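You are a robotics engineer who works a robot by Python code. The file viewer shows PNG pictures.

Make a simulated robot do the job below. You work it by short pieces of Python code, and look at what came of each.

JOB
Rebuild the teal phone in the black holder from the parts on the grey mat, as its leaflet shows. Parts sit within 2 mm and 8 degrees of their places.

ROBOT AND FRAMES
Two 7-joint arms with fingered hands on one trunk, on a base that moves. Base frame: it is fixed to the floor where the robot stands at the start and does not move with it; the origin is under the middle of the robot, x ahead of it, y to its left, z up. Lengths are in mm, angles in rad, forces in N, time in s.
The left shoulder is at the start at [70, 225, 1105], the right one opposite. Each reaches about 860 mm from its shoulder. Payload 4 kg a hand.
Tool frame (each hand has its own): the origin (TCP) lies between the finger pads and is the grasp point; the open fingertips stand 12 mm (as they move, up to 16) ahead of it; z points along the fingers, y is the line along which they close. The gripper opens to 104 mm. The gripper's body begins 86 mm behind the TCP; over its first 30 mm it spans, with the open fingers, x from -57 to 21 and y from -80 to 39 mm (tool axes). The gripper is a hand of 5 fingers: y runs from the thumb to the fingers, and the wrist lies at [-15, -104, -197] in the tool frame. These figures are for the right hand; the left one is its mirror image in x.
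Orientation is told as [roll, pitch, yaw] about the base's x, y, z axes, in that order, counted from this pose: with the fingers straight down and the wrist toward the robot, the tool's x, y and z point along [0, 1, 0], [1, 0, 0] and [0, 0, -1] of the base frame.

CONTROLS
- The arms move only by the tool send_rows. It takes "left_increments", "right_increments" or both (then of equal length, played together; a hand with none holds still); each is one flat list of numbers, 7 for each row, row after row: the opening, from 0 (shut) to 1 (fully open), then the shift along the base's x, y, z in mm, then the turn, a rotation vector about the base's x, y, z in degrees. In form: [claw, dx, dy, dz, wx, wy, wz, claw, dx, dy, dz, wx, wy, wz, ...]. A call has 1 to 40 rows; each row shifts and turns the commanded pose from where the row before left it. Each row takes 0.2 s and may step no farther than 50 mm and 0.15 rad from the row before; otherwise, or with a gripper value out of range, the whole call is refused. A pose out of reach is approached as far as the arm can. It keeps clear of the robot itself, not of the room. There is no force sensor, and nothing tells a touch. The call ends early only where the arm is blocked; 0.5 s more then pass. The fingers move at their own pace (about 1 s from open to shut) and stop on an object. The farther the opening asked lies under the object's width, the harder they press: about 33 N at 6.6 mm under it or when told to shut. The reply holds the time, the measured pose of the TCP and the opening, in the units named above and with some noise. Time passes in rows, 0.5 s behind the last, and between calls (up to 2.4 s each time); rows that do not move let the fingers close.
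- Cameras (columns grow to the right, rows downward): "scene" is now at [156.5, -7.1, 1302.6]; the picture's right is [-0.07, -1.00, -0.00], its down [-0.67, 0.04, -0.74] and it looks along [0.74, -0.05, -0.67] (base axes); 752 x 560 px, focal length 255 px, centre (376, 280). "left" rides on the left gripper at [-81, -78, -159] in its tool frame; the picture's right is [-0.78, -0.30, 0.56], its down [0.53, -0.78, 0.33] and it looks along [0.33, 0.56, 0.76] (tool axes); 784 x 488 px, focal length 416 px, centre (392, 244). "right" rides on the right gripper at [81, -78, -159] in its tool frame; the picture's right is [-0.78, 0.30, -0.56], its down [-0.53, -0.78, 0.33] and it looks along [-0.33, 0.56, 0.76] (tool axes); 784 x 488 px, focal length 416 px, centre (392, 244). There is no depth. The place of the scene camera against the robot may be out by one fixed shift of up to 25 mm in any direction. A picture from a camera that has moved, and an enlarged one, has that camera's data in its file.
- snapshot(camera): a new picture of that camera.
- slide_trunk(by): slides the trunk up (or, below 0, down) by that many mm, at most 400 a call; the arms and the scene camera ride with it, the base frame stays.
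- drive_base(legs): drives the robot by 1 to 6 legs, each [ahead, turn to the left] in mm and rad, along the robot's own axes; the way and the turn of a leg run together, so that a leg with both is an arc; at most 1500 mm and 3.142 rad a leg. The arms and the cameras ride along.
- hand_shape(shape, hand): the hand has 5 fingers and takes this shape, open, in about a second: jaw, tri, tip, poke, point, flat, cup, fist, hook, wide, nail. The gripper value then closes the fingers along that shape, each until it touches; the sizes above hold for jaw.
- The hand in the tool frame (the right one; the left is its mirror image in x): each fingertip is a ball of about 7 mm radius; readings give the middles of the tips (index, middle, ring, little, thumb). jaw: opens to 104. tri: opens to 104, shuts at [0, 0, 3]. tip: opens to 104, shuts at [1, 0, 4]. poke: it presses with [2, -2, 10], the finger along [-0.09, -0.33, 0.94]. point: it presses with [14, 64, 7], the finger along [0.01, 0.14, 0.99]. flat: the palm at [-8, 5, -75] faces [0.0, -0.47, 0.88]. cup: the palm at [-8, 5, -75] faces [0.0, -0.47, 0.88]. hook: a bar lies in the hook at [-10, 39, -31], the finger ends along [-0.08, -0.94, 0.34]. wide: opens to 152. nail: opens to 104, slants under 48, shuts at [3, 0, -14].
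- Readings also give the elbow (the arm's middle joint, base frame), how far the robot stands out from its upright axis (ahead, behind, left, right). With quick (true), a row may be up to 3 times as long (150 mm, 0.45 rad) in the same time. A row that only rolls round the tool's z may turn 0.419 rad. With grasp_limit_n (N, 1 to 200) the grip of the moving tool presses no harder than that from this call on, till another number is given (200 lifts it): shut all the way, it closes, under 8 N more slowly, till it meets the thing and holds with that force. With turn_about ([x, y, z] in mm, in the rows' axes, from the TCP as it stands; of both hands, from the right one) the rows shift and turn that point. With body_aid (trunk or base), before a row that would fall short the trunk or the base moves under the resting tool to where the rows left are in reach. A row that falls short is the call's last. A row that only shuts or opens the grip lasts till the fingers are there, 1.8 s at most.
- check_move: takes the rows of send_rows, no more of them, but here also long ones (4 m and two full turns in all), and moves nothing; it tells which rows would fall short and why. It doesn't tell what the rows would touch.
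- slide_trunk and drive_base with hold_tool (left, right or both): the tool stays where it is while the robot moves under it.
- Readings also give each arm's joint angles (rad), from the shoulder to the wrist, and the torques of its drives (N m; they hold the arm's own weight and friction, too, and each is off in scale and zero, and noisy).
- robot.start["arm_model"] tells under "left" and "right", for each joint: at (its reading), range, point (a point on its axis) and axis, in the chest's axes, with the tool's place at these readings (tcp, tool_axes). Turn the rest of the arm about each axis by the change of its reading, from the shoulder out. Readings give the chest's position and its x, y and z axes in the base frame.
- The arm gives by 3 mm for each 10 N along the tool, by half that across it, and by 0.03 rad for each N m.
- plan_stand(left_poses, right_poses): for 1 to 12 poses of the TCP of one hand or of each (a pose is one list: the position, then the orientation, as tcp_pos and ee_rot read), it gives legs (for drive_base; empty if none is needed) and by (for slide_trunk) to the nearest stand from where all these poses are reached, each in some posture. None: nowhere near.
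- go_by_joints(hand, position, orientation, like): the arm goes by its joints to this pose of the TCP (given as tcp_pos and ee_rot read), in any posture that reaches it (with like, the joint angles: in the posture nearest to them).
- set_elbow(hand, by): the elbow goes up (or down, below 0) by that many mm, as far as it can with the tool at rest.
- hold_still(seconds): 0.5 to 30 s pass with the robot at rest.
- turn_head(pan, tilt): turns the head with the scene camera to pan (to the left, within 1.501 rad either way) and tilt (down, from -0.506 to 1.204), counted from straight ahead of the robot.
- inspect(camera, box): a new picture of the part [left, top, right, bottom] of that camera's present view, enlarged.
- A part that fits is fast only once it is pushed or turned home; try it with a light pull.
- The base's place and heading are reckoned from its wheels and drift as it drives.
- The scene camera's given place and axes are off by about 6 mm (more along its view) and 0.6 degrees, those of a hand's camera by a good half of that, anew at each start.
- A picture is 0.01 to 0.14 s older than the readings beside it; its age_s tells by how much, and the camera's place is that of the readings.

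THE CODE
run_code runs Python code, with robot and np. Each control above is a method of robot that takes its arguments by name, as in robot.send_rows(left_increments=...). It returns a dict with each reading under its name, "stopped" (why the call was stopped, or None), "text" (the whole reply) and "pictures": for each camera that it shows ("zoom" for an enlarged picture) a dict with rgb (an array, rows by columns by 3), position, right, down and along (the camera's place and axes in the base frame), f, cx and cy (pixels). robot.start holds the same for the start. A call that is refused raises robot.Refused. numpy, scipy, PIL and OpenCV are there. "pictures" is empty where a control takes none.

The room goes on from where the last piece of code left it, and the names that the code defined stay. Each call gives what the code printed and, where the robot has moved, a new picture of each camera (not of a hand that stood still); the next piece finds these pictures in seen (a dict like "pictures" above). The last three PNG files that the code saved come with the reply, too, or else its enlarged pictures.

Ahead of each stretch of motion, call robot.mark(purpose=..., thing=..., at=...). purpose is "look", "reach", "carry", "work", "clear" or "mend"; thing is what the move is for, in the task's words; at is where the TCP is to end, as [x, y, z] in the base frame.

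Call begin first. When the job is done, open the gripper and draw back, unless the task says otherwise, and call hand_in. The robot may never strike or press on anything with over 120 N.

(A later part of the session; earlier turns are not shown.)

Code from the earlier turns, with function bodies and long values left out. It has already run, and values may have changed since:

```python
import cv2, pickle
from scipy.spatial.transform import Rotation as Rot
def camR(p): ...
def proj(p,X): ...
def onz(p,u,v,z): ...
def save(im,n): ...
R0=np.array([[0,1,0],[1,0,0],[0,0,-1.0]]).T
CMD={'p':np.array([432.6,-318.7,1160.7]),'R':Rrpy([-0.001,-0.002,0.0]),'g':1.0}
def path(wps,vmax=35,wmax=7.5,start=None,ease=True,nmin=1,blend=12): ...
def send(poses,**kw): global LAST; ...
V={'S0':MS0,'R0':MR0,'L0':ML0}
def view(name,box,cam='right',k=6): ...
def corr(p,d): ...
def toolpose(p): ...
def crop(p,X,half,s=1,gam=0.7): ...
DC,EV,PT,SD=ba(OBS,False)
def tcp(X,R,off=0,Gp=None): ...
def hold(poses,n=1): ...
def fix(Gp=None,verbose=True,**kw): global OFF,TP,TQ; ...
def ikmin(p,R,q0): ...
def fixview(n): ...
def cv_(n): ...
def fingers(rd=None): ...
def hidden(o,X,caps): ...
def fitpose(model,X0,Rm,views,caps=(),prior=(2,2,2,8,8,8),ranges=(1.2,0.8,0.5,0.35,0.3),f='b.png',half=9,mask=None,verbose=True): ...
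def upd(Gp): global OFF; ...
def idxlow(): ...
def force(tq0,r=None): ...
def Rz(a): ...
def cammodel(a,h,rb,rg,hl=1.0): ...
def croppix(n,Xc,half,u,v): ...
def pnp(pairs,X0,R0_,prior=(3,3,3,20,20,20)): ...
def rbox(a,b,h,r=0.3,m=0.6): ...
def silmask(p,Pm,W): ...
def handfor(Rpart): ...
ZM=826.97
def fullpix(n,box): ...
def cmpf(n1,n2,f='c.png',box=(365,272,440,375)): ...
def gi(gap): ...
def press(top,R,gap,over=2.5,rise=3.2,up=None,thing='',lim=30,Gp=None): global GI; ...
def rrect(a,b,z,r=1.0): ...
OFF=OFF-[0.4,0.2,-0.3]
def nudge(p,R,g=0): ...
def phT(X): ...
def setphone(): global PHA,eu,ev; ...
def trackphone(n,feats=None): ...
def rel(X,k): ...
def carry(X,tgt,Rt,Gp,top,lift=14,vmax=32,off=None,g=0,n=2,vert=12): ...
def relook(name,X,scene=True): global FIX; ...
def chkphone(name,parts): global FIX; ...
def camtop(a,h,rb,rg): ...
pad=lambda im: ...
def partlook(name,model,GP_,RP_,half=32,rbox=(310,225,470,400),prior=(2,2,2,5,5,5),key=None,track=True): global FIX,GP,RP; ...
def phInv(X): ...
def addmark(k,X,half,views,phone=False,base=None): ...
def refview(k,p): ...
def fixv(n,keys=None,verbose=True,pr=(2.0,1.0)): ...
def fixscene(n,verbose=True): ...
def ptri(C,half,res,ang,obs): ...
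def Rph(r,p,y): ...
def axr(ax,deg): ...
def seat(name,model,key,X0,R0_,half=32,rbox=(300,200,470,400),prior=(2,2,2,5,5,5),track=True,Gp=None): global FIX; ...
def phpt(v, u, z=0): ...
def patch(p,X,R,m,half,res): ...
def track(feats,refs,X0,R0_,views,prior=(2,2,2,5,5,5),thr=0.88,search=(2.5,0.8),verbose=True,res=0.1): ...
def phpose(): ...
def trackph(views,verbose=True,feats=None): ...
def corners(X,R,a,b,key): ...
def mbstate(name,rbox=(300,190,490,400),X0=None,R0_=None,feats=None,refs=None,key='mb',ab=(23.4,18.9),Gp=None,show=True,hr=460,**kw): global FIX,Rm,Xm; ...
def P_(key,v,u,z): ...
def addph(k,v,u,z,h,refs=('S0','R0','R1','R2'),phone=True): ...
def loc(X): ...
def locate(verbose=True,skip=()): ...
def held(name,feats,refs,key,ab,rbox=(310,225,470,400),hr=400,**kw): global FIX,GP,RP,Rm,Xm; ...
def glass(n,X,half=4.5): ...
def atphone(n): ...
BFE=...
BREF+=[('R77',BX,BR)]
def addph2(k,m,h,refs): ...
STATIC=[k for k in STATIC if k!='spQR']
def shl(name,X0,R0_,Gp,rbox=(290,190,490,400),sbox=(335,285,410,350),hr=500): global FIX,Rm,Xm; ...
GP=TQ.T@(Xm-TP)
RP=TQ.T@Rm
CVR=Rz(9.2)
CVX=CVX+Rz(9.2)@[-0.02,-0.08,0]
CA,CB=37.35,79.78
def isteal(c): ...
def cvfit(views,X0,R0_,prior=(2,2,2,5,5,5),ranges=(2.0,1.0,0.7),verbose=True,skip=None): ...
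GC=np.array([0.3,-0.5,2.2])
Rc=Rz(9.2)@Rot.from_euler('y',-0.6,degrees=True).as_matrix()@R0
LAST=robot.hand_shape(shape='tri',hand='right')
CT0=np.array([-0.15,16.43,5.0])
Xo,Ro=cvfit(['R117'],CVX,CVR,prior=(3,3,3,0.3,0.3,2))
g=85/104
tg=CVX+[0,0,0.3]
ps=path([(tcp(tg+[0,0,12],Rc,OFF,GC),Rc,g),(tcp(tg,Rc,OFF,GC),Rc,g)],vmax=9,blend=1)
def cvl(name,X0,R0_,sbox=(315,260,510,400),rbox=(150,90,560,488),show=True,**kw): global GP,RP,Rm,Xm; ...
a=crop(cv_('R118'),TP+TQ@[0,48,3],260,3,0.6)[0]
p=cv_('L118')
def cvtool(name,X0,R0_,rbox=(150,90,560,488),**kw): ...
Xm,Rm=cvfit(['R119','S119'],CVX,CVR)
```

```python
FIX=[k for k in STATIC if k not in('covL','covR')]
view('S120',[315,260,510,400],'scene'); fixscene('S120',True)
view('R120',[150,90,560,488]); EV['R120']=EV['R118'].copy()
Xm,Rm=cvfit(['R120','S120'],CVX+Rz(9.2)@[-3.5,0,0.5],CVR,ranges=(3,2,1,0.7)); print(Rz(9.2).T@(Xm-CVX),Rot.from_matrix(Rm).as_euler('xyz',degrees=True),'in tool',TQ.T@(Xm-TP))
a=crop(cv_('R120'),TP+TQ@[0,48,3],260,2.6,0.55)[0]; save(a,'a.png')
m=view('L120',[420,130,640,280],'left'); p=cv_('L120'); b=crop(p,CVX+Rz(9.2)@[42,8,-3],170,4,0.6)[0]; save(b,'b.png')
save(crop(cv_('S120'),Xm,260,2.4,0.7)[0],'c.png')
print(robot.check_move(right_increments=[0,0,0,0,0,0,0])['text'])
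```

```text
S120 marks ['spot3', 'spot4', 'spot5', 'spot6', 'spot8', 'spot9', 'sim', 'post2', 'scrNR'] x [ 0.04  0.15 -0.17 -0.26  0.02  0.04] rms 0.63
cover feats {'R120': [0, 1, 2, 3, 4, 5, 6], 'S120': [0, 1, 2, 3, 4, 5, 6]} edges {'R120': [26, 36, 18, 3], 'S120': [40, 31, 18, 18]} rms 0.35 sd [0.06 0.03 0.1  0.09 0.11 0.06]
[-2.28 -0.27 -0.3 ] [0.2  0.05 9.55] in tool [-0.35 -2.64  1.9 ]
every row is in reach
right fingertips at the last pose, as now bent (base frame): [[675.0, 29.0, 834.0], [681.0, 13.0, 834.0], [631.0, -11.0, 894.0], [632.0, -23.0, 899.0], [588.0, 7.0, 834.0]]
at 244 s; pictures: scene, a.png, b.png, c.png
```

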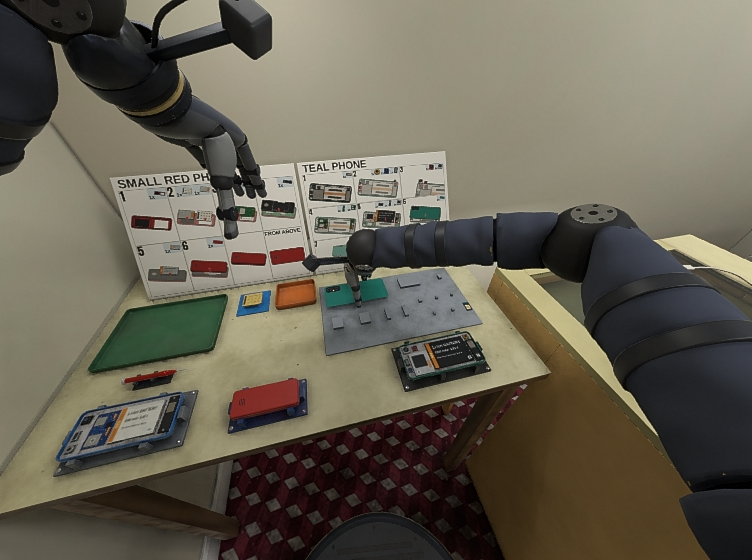

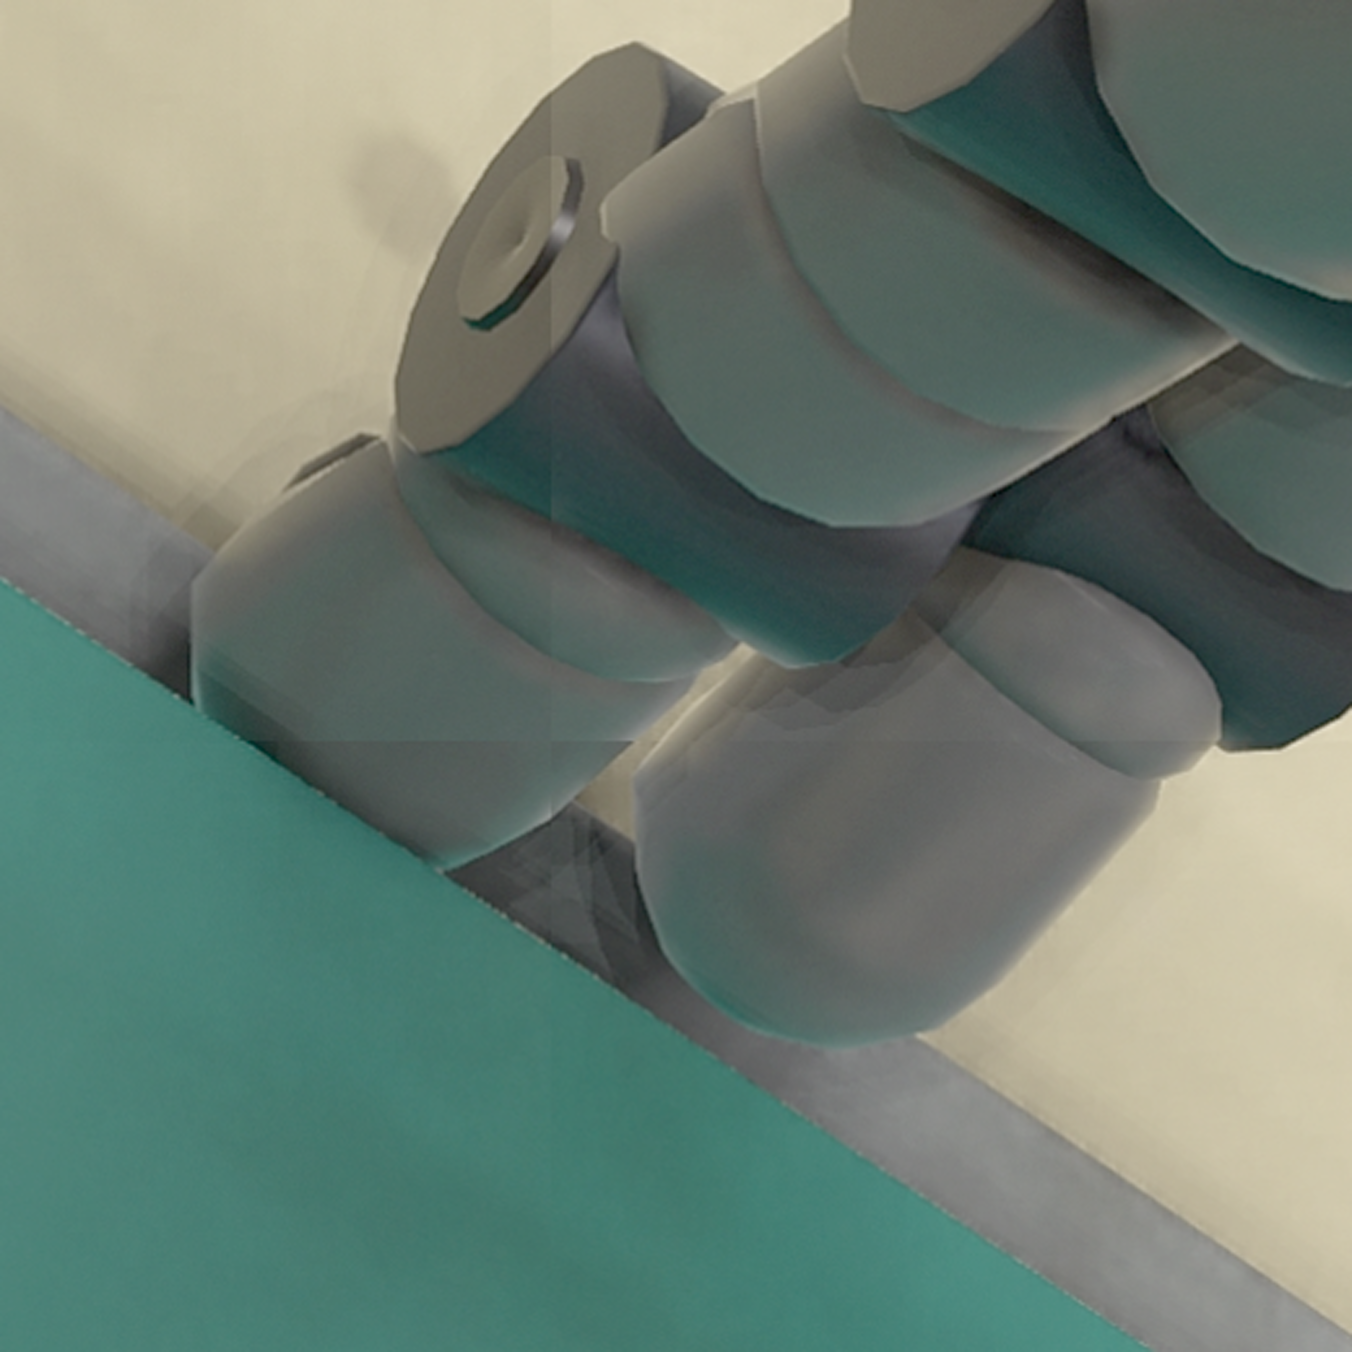

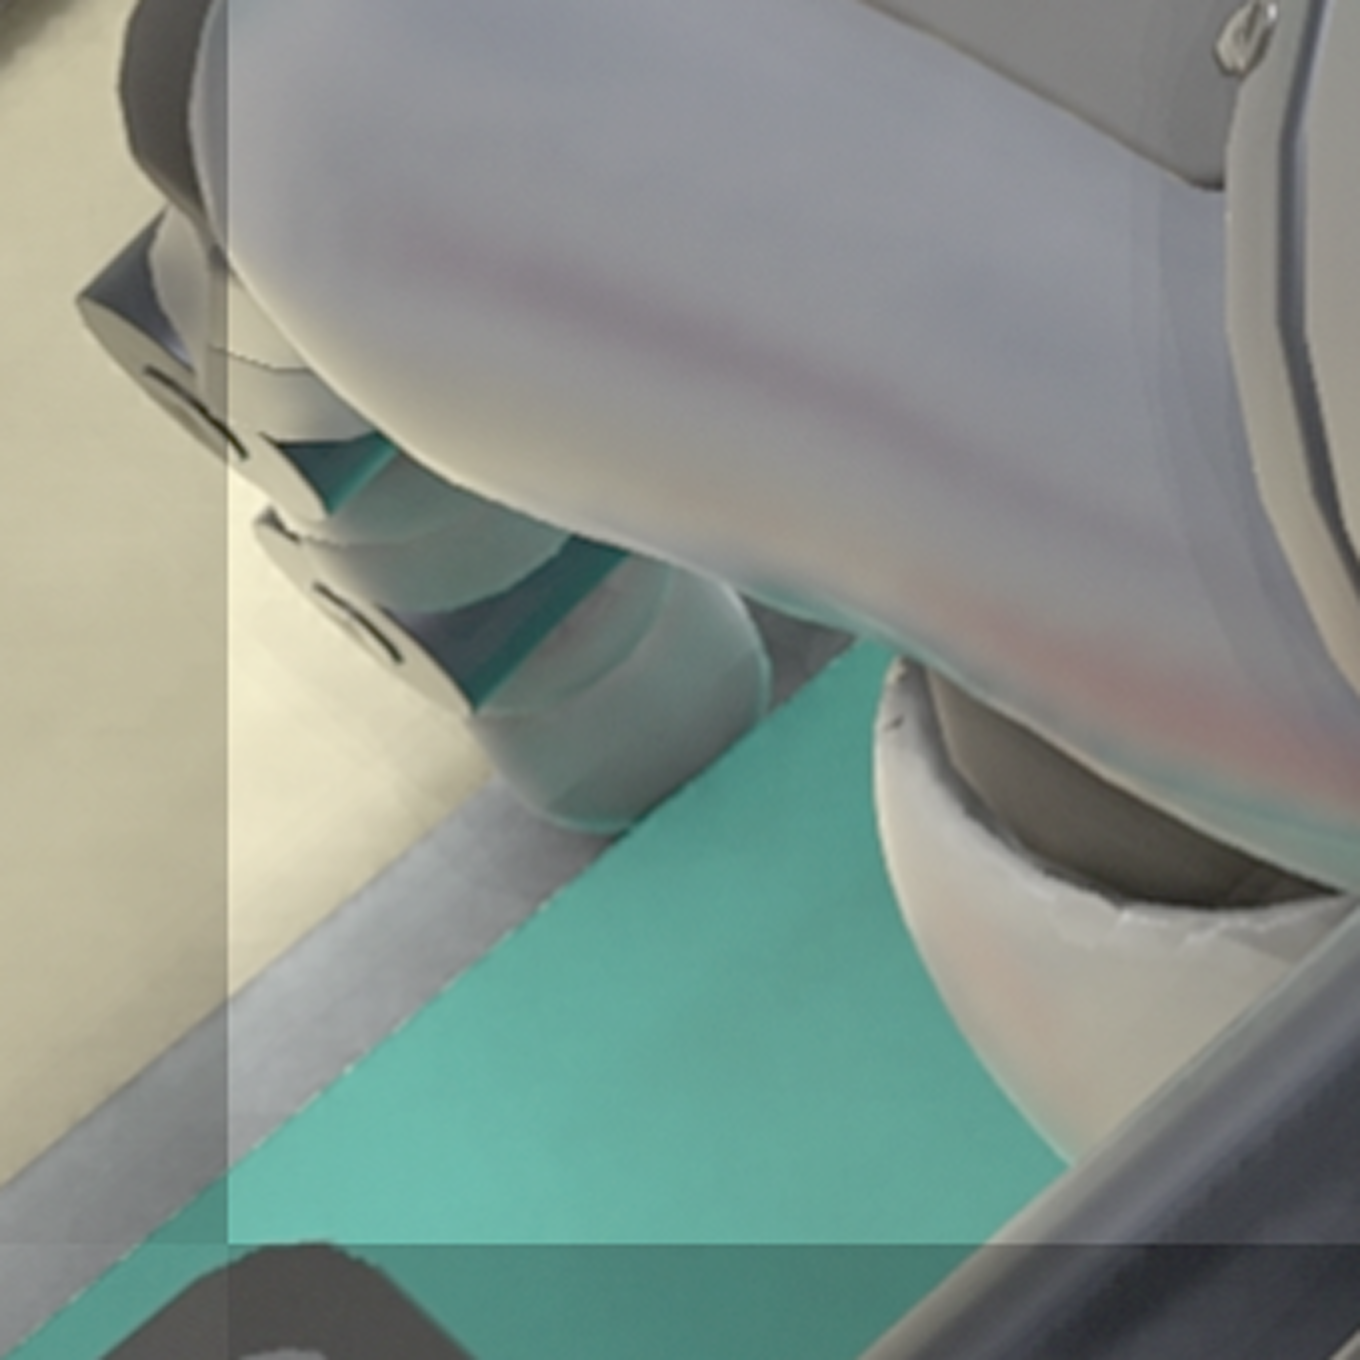

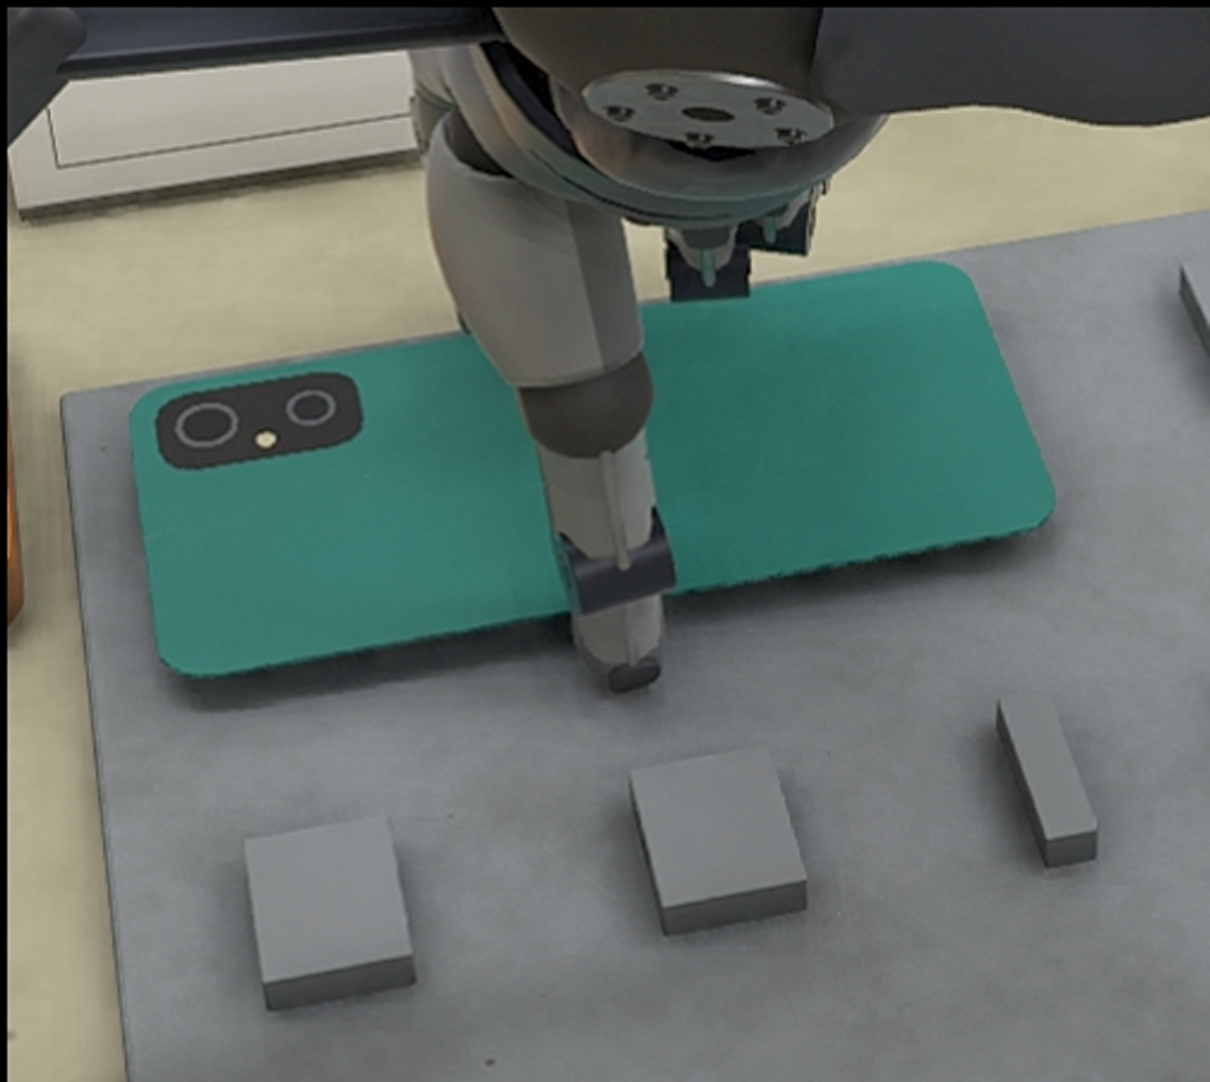

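```python
for k in('covL','covR'): STATIC.remove(k)
Xp,Rp=phpose(); CT=Xp+Rp@CT0
robot.mark(purpose="carry", thing="back cover", at=[float(x) for x in tcp(CT+[0,0,1.2],Rc,OFF,GC)])
p0=CMD['p'].copy()
send([(p0+[0,0,1.5],Rc,0),(p0+[0,0,3],Rc,0),(p0+[0,0,4],Rc,0),(p0+[0,0,4],Rc,0)]); print(LAST['right_fingertips'])
FIX=STATIC
def cvhand(name,X0,R0_,rbox=(150,90,560,488),**kw):
    """the cover's pose in the hand, by the hand camera alone"""
    global GP,RP
    view('R'+name,list(rbox)); p=cv_('R'+name); P,Q=toolpose(p)
    Xo,Ro=cvfit(['R'+name],P+Q@X0,Q@R0_,**kw); GP=Q.T@(Xo-P); RP=Q.T@Ro
    print('in tool',GP,'rpy to hand',Rot.from_matrix(R0@RP).as_euler('xyz',degrees=True))
cvhand('121',TQ.T@(Xm-TP),TQ.T@Rm,ranges=(3,2,1,0.7))
save(cv2.resize(V['R121']['rgb'],None,fx=0.6,fy=0.6,interpolation=cv2.INTER_AREA),'a.png')
```

```text
t 245.4 tcp [633.8, 14.4, 841.2] err [-0.6   0.28 -1.99] rpy [ 0.   -0.46  9.17] gap 46.7 tips [ 8.7 29.8  3.9] [  0.5 -28.7   3.5] stop None
   q [1.642, 0.232, -1.885, 1.421, 1.038, -1.004, 1.279] tq [18.88, -0.28, 5.95, -0.45, -0.7, 0.08, -0.11] elbow [397.7, -284.0, 1121.0] chest [0.3, 0.8, 1105.3]
[[8.7, 29.8, 3.9], [-9.1, 31.3, 4.5], [-25.0, -7.5, -58.2], [-36.2, -8.3, -63.5], [0.5, -28.7, 3.5]]
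cover feats {'R121': [0, 1, 2, 3, 4, 5, 6]} edges {'R121': [28, 33, 18, 4]} rms 0.37 sd [0.07 0.02 0.09 0.09 0.32 0.05]
in tool [ 1.33 -6.79 -4.38] rpy to hand [ -0.66 -23.9    2.99]
at 245 s; pictures: scene, right, a.png
```

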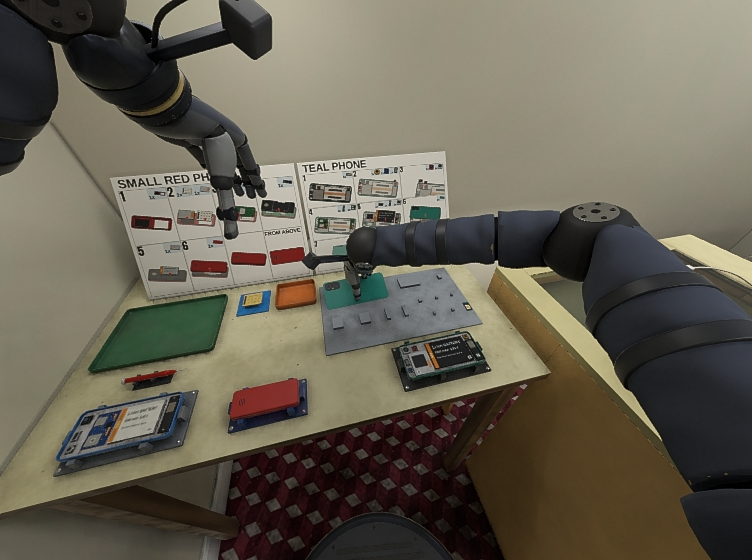

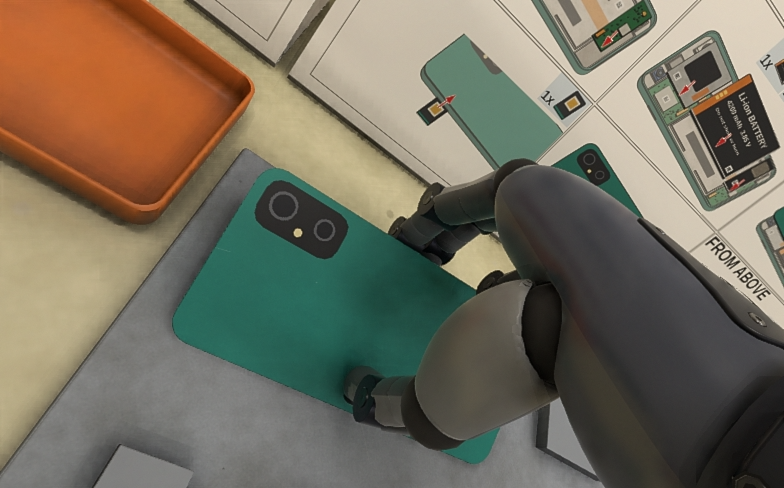

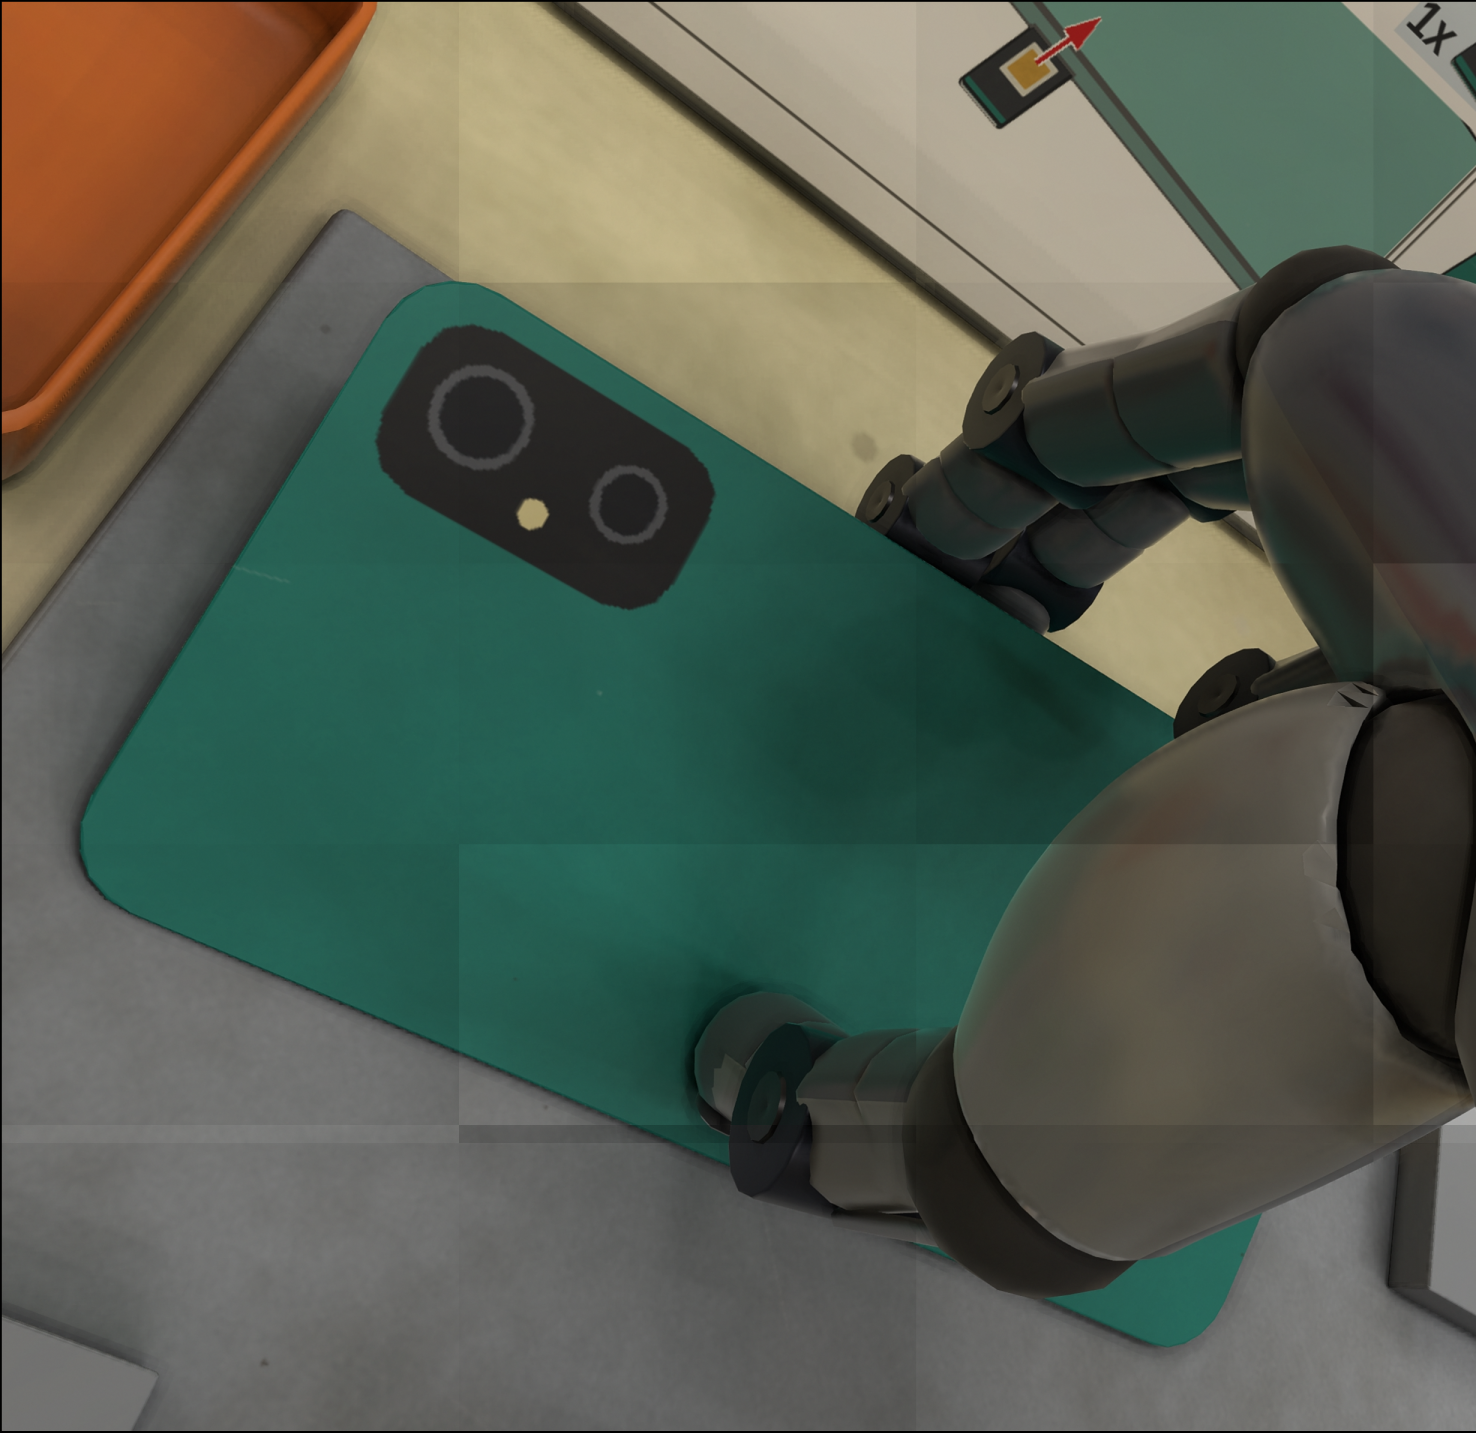

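```python
FIX=STATIC
view('S121',[315,260,510,400],'scene'); fixscene('S121',True); EV['R121']=EV['R118'].copy()
P,Q=toolpose(cv_('R121')); print('tool',P)
Xm,Rm=cvfit(['R121','S121'],P+Q@GP,Q@RP,ranges=(3,2,1,0.7)); print(Rz(9.2).T@(Xm-CVX),Rot.from_matrix(Rz(9.2).T@Rm).as_euler('xyz',degrees=True))
for a,b in((-1,1),(-1,-1),(1,-1),(1,1)): print(a,b,Rz(9.2).T@(Xm+Rm@[a*CA,b*CB,0]-CVX))
save(crop(cv_('S121'),Xm,260,2.4,0.7)[0],'a.png')
m=view('L121',[400,130,680,330],'left'); p=cv_('L121'); save(crop(p,CVX+Rz(9.2)@[10,8,5],420,1.7,0.7)[0],'b.png')
# the battery's post, for the likely size of the cover's
p=cv_('S116')
for px in [(491,107),(613,91),(632,139),(514,156)]:
    print(Rz(9.2).T@(onz(p,*px,835)-CVX))
```

```text
S121 marks ['spot2', 'spot3', 'spot4', 'spot5', 'spot6', 'spot8', 'spot9', 'sim', 'post2', 'scrNR'] x [ 0.23  0.34 -0.13 -0.25  0.16 -0.06] rms 0.64
tool [636.93  13.02 837.38]
cover feats {'R121': [0, 1, 2, 3, 4, 5, 6], 'S121': [0, 1, 2, 3, 4, 5, 6]} edges {'R121': [28, 33, 18, 4], 'S121': [44, 25, 18, 18]} rms 0.48 sd [0.07 0.03 0.08 0.08 0.29 0.06]
[-3.49 -0.71  6.79] [ -0.66 -23.63   2.8 ]
-1 1 [-41.19  77.32  -9.02]
-1 -1 [-34.14 -82.07  -7.34]
1 -1 [ 34.22 -78.74  22.6 ]
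1 1 [27.17 80.66 20.92]
[  25.15 -120.05    0.  ]
[  22.49 -178.58    0.  ]
[ -11.09 -175.29    0.  ]
[  -9.22 -120.36    0.  ]
at 245 s; pictures: a.png, b.png
```

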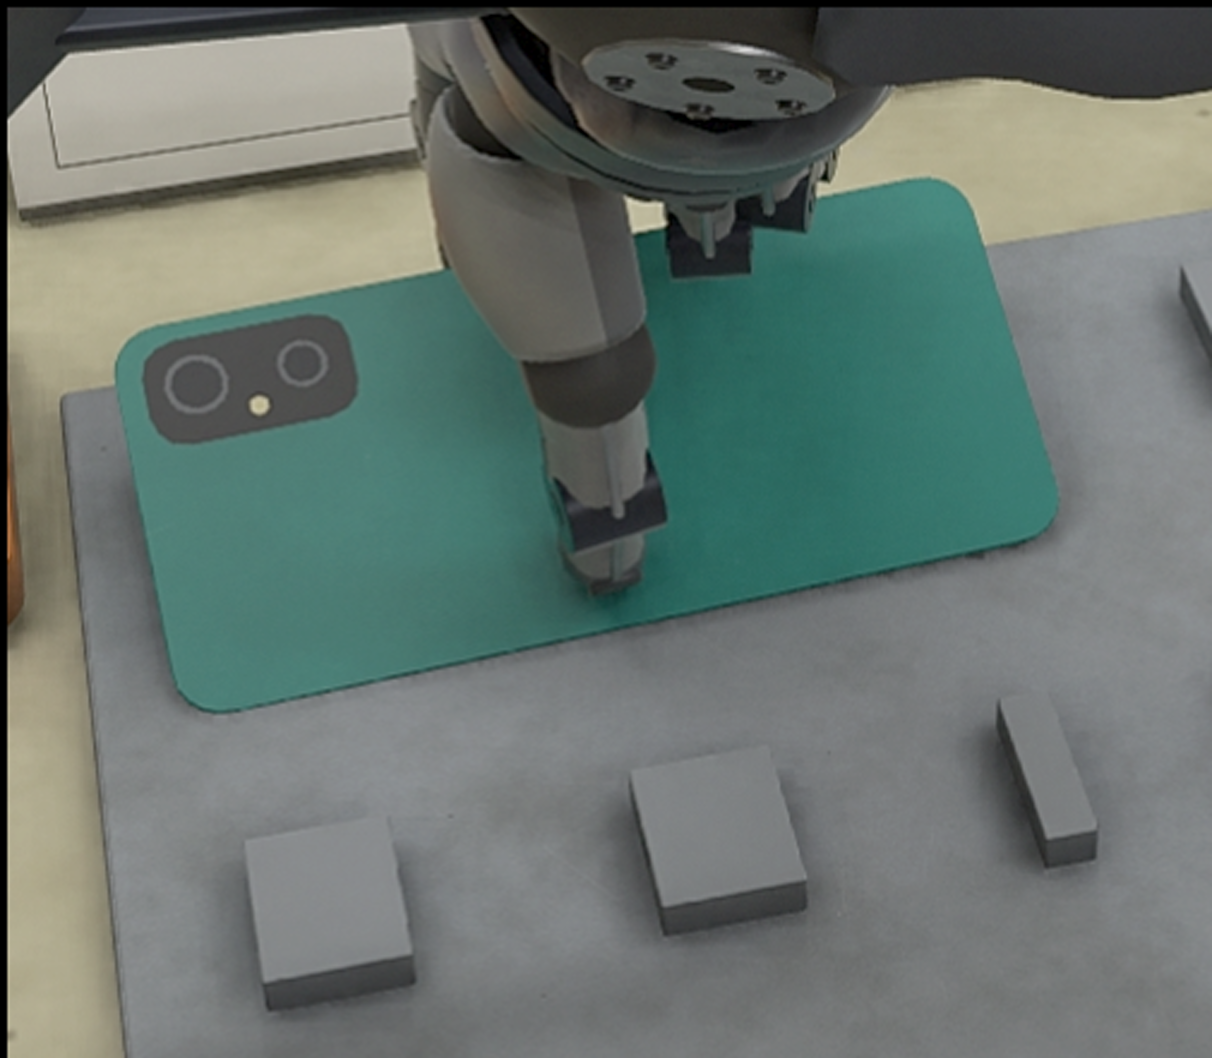

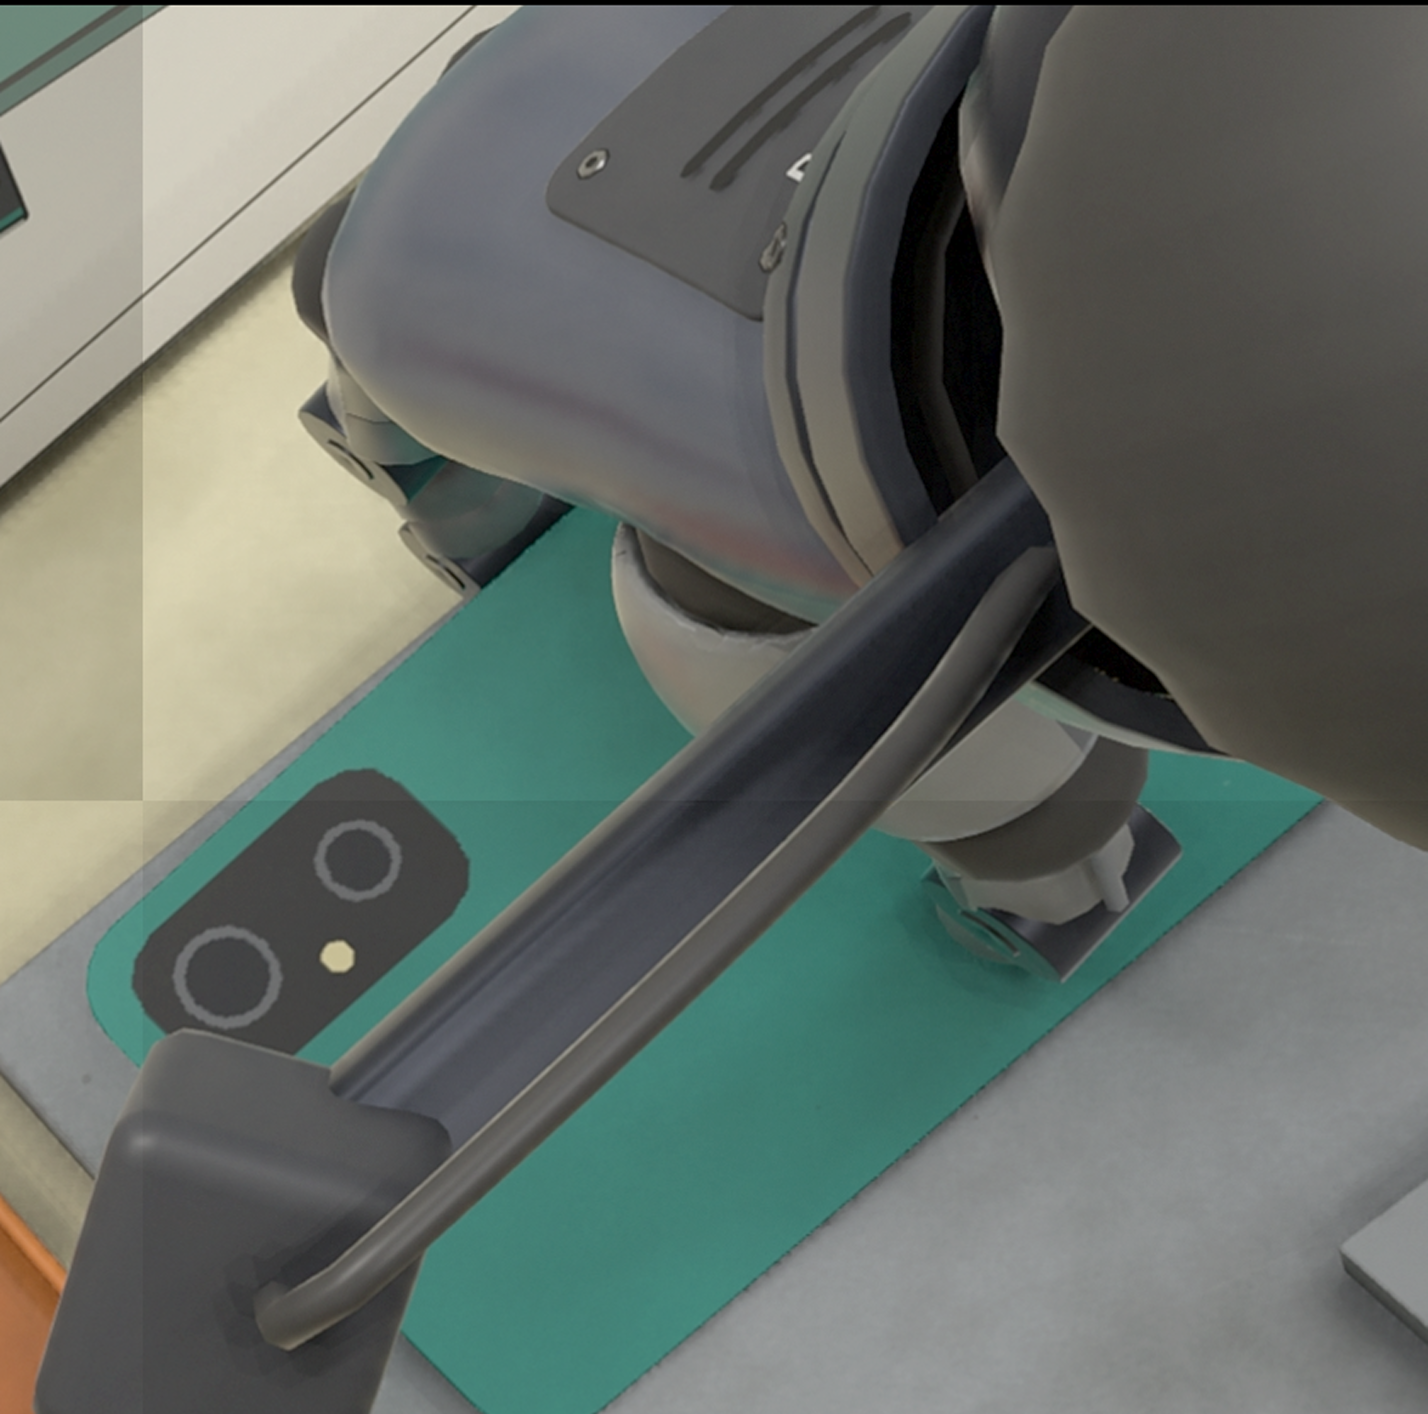

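```python
def toolray(name,px,py):
    P,Q=toolpose(V[name]); p=corr(V[name],DC['right']); d=camR(p)@[(px-p['cx'])/p['f'],(py-p['cy'])/p['f'],1]
    return Q.T@(np.array(p['position'])-P),Q.T@d
def onx(name,px,py,x):
    o,d=toolray(name,px,py); return o+d*(x-o[0])/d[0]
def tproj(name,Xt):
    P,Q=toolpose(V[name]); return proj(corr(V[name],DC['right']),P+np.atleast_2d(Xt)@Q.T)
im=(255*(V['R120']['rgb']/255.)**0.55).astype(np.uint8).copy()
def ball(name,im,c,r=7.3,col=(255,0,0)):
    o,_=toolray(name,0,0); d=np.array(c)-o; D=np.linalg.norm(d); d/=D; a=np.cross(d,[0,0,1.]); a/=np.linalg.norm(a); b=np.cross(d,a)
    pts=[np.array(c)+r*(np.cos(t)*a+np.sin(t)*b) for t in np.linspace(0,6.283,60)]
    cv2.polylines(im,[np.round(tproj(name,pts)).astype(np.int32)],True,col,1)
for c in([9.5,41.5,2.7],[-8.5,46,2.7],[0.5,-47,1.5]): ball('R120',im,c)
c=tproj('R120',[0,48,-8])[0].astype(int); a=im[c[1]-300:c[1]+300,c[0]-330:c[0]+270]; print(c-[330,300])
c2=tproj('R120',[0,-48,-6])[0].astype(int); b=im[c2[1]-300:c2[1]+300,c2[0]-260:c2[0]+340]; print(c2-[260,300])
b=np.pad(b,((0,600-b.shape[0]),(0,0),(0,0)))
save(cv2.resize(np.hstack([a,b]),None,fx=1.5,fy=1.5,interpolation=cv2.INTER_CUBIC),'a.png')
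for n in ['R79','R80','R82','R83','R84','R85','R86','R87']:
    rd=V[n]['rd']; print(n,rd['time_s'],rd['right_finger_gap'],rd['right_tcp_pos'])
```

```text
[1322  570]
[ 994 1757]
R79 180.9 76.1 [662.8, -132.5, 844.1]
R80 182.0 50.4 [663.2, -130.7, 857.6]
R82 187.2 80.1 [662.8, -131.7, 839.6]
R83 188.3 79.4 [661.4, -131.9, 853.5]
R84 191.8 79.4 [429.1, -170.5, 863.8]
R85 193.0 77.1 [428.2, -172.4, 857.6]
R86 193.5 78.3 [428.1, -172.4, 857.8]
R87 194.0 78.3 [428.1, -172.4, 857.8]
at 245 s; pictures: a.png
```

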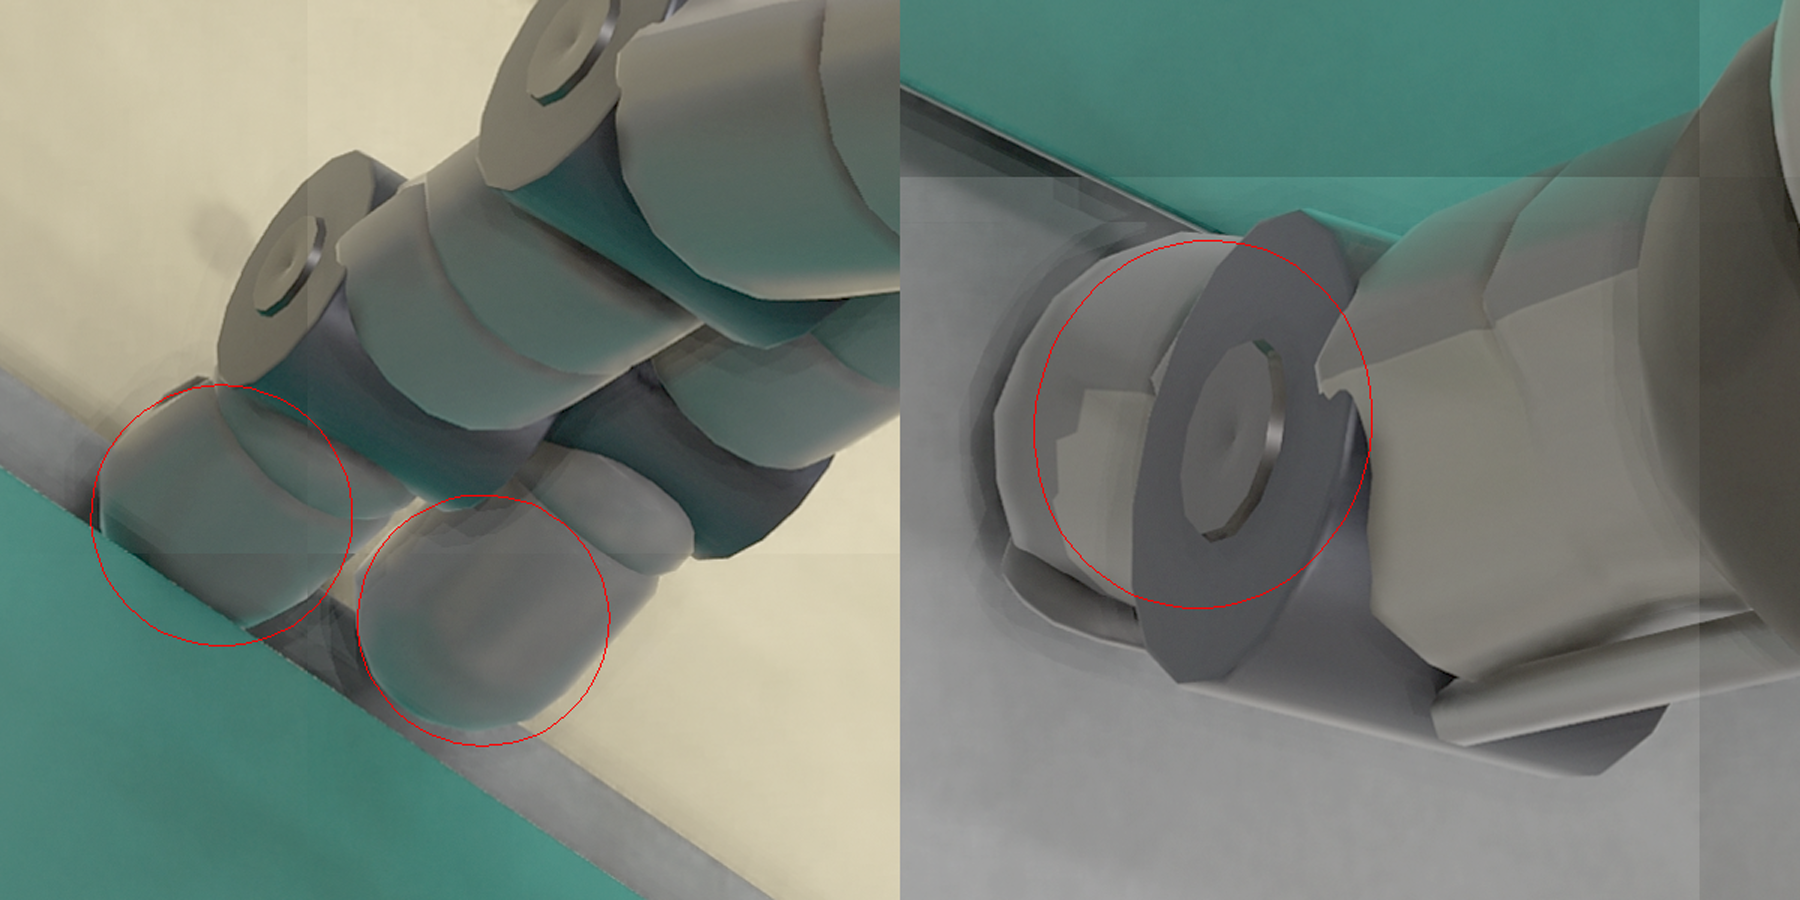

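```python
for x in(16.5,17.5,18.5): print('index DIP',onx('R120',1510.7,744.7,x),'PIP',onx('R120',1702,598,x+0.5))
for x in(8.5,9.5,10.5): print('thumb IP',onx('R120',1215.3,2047,x))
gp=np.array([0.5,-0.4,5.5]); rp=R0.T@Rz(-90)
for n in ['R82','R83','R84','R85','R86','R87']:
    sv=EV.pop(n,None); P,Q=toolpose(V[n])
    try:
        Xo,Ro=track(BFE,BREF,P+Q@gp,Q@rp,[n],search=(4,2,0.8),verbose=True); gp=Q.T@(Xo-P); rp=Q.T@Ro
        print(n,V[n]['rd']['time_s'],gp,Rot.from_matrix(Rz(90)@R0@rp).as_euler('xyz',degrees=True))
    finally:
        if sv is not None: EV[n]=sv
```

```text
index DIP [16.5  49.35 -8.85] PIP [ 17.    50.91 -33.31]
index DIP [ 17.5   47.43 -11.11] PIP [ 18.    48.94 -35.21]
index DIP [ 18.5   45.5  -13.38] PIP [ 19.    46.97 -37.11]
thumb IP [  8.5  -50.36 -16.71]
thumb IP [  9.5  -50.71 -18.62]
thumb IP [ 10.5  -51.06 -20.52]
track n {'R82': [0, 1, 2, 3, 4, 5, 7, 8, 9, 10, 11, 12, 13, 14]} rms 0.18 sd [0.09 0.12 0.21 0.15 0.14 0.06]
R82 187.2 [ 0.47 -0.88  4.57] [-0.1  -0.1  -0.31]
track n {'R83': [0, 1, 2, 3, 4, 5, 7, 8, 9, 10, 11, 12, 13, 14]} rms 0.18 sd [0.09 0.12 0.21 0.15 0.14 0.06]
R83 188.3 [ 0.53 -1.09  4.6 ] [ 0.03  0.88 -0.29]
track n {'R84': [0, 1, 2, 3, 4, 5, 7, 8, 9, 10, 11, 12, 13, 14]} rms 0.19 sd [0.09 0.12 0.21 0.15 0.14 0.06]
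R84 191.8 [ 0.4  -1.13  4.65] [ 0.02  0.97 -0.27]
track n {'R85': [0, 1, 2, 3, 4, 5, 7, 8, 9, 10, 11, 12, 13, 14]} rms 0.18 sd [0.09 0.12 0.21 0.15 0.14 0.06]
R85 193.0 [ 0.27 -1.33  4.33] [-0.33  1.95  0.09]
track n {'R86': [0, 1, 2, 3, 4, 5, 7, 8, 9, 10, 11, 12, 13, 14]} rms 0.18 sd [0.09 0.12 0.21 0.15 0.14 0.06]
R86 193.5 [ 0.63 -1.39  4.49] [-0.13  2.05 -0.23]
track n {'R87': [0, 1, 2, 3, 4, 5, 7, 8, 9, 10, 11, 12, 13, 14]} rms 0.18 sd [0.09 0.12 0.21 0.15 0.14 0.06]
R87 194.0 [ 0.64 -1.38  4.49] [-0.13  2.06 -0.22]
at 245 s; pictures: none, as the robot has not moved
```

```python
robot.mark(purpose="mend", thing="back cover", at=[float(x) for x in CMD['p']])
p0=CMD['p'].copy()
send([(p0,Rc,x/104) for x in(52,58,64,70,76,82,88)],grasp_limit_n=4); print(LAST['right_fingertips'])
def cvhand(name,X0,R0_,rbox=(150,90,560,488),**kw):
    """the cover's pose in the hand, by the hand camera alone"""
    global GP,RP
    view('R'+name,list(rbox)); P,Q=toolpose(V['R'+name])
    Xo,Ro=cvfit(['R'+name],P+Q@X0,Q@R0_,**kw); GP=Q.T@(Xo-P); RP=Q.T@Ro
    print('in tool',GP,'rpy to hand',Rot.from_matrix(R0@RP).as_euler('xyz',degrees=True))
cvhand('122',np.array([0.3,-2.5,6.0]),R0.T@Rz(1.5),ranges=(4,3,2,1,0.7),prior=(4,4,3,3,3,5))
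save(cv2.resize(V['R122']['rgb'],None,fx=0.6,fy=0.6,interpolation=cv2.INTER_AREA),'a.png')
```

```text
t 248.4 tcp [633.8, 14.4, 840.8] err [-0.6   0.28 -2.39] rpy [ 0.   -0.46  9.17] gap 89.0 tips [ 8.1 51.2  4. ] [  0.  -52.5   3.6] stop None
   q [1.642, 0.232, -1.885, 1.422, 1.037, -1.004, 1.279] tq [19.33, -0.09, 6.4, -0.07, -0.77, 0.03, -0.14] elbow [397.7, -284.0, 1121.0] chest [0.3, 0.8, 1105.3]
[[8.1, 51.2, 4.0], [-8.7, 51.4, 4.5], [-25.2, -7.1, -55.1], [-35.5, -8.1, -61.6], [0.0, -52.5, 3.6]]
cover feats {'R122': [0, 1, 2, 3, 4, 5, 6]} edges {'R122': [30, 35, 18, 5]} rms 0.32 sd [0.07 0.03 0.16 0.11 0.21 0.06]
in tool [-1.43 -5.67  5.95] rpy to hand [-0.08  0.32  0.19]
at 248 s; pictures: scene, right, a.png
```

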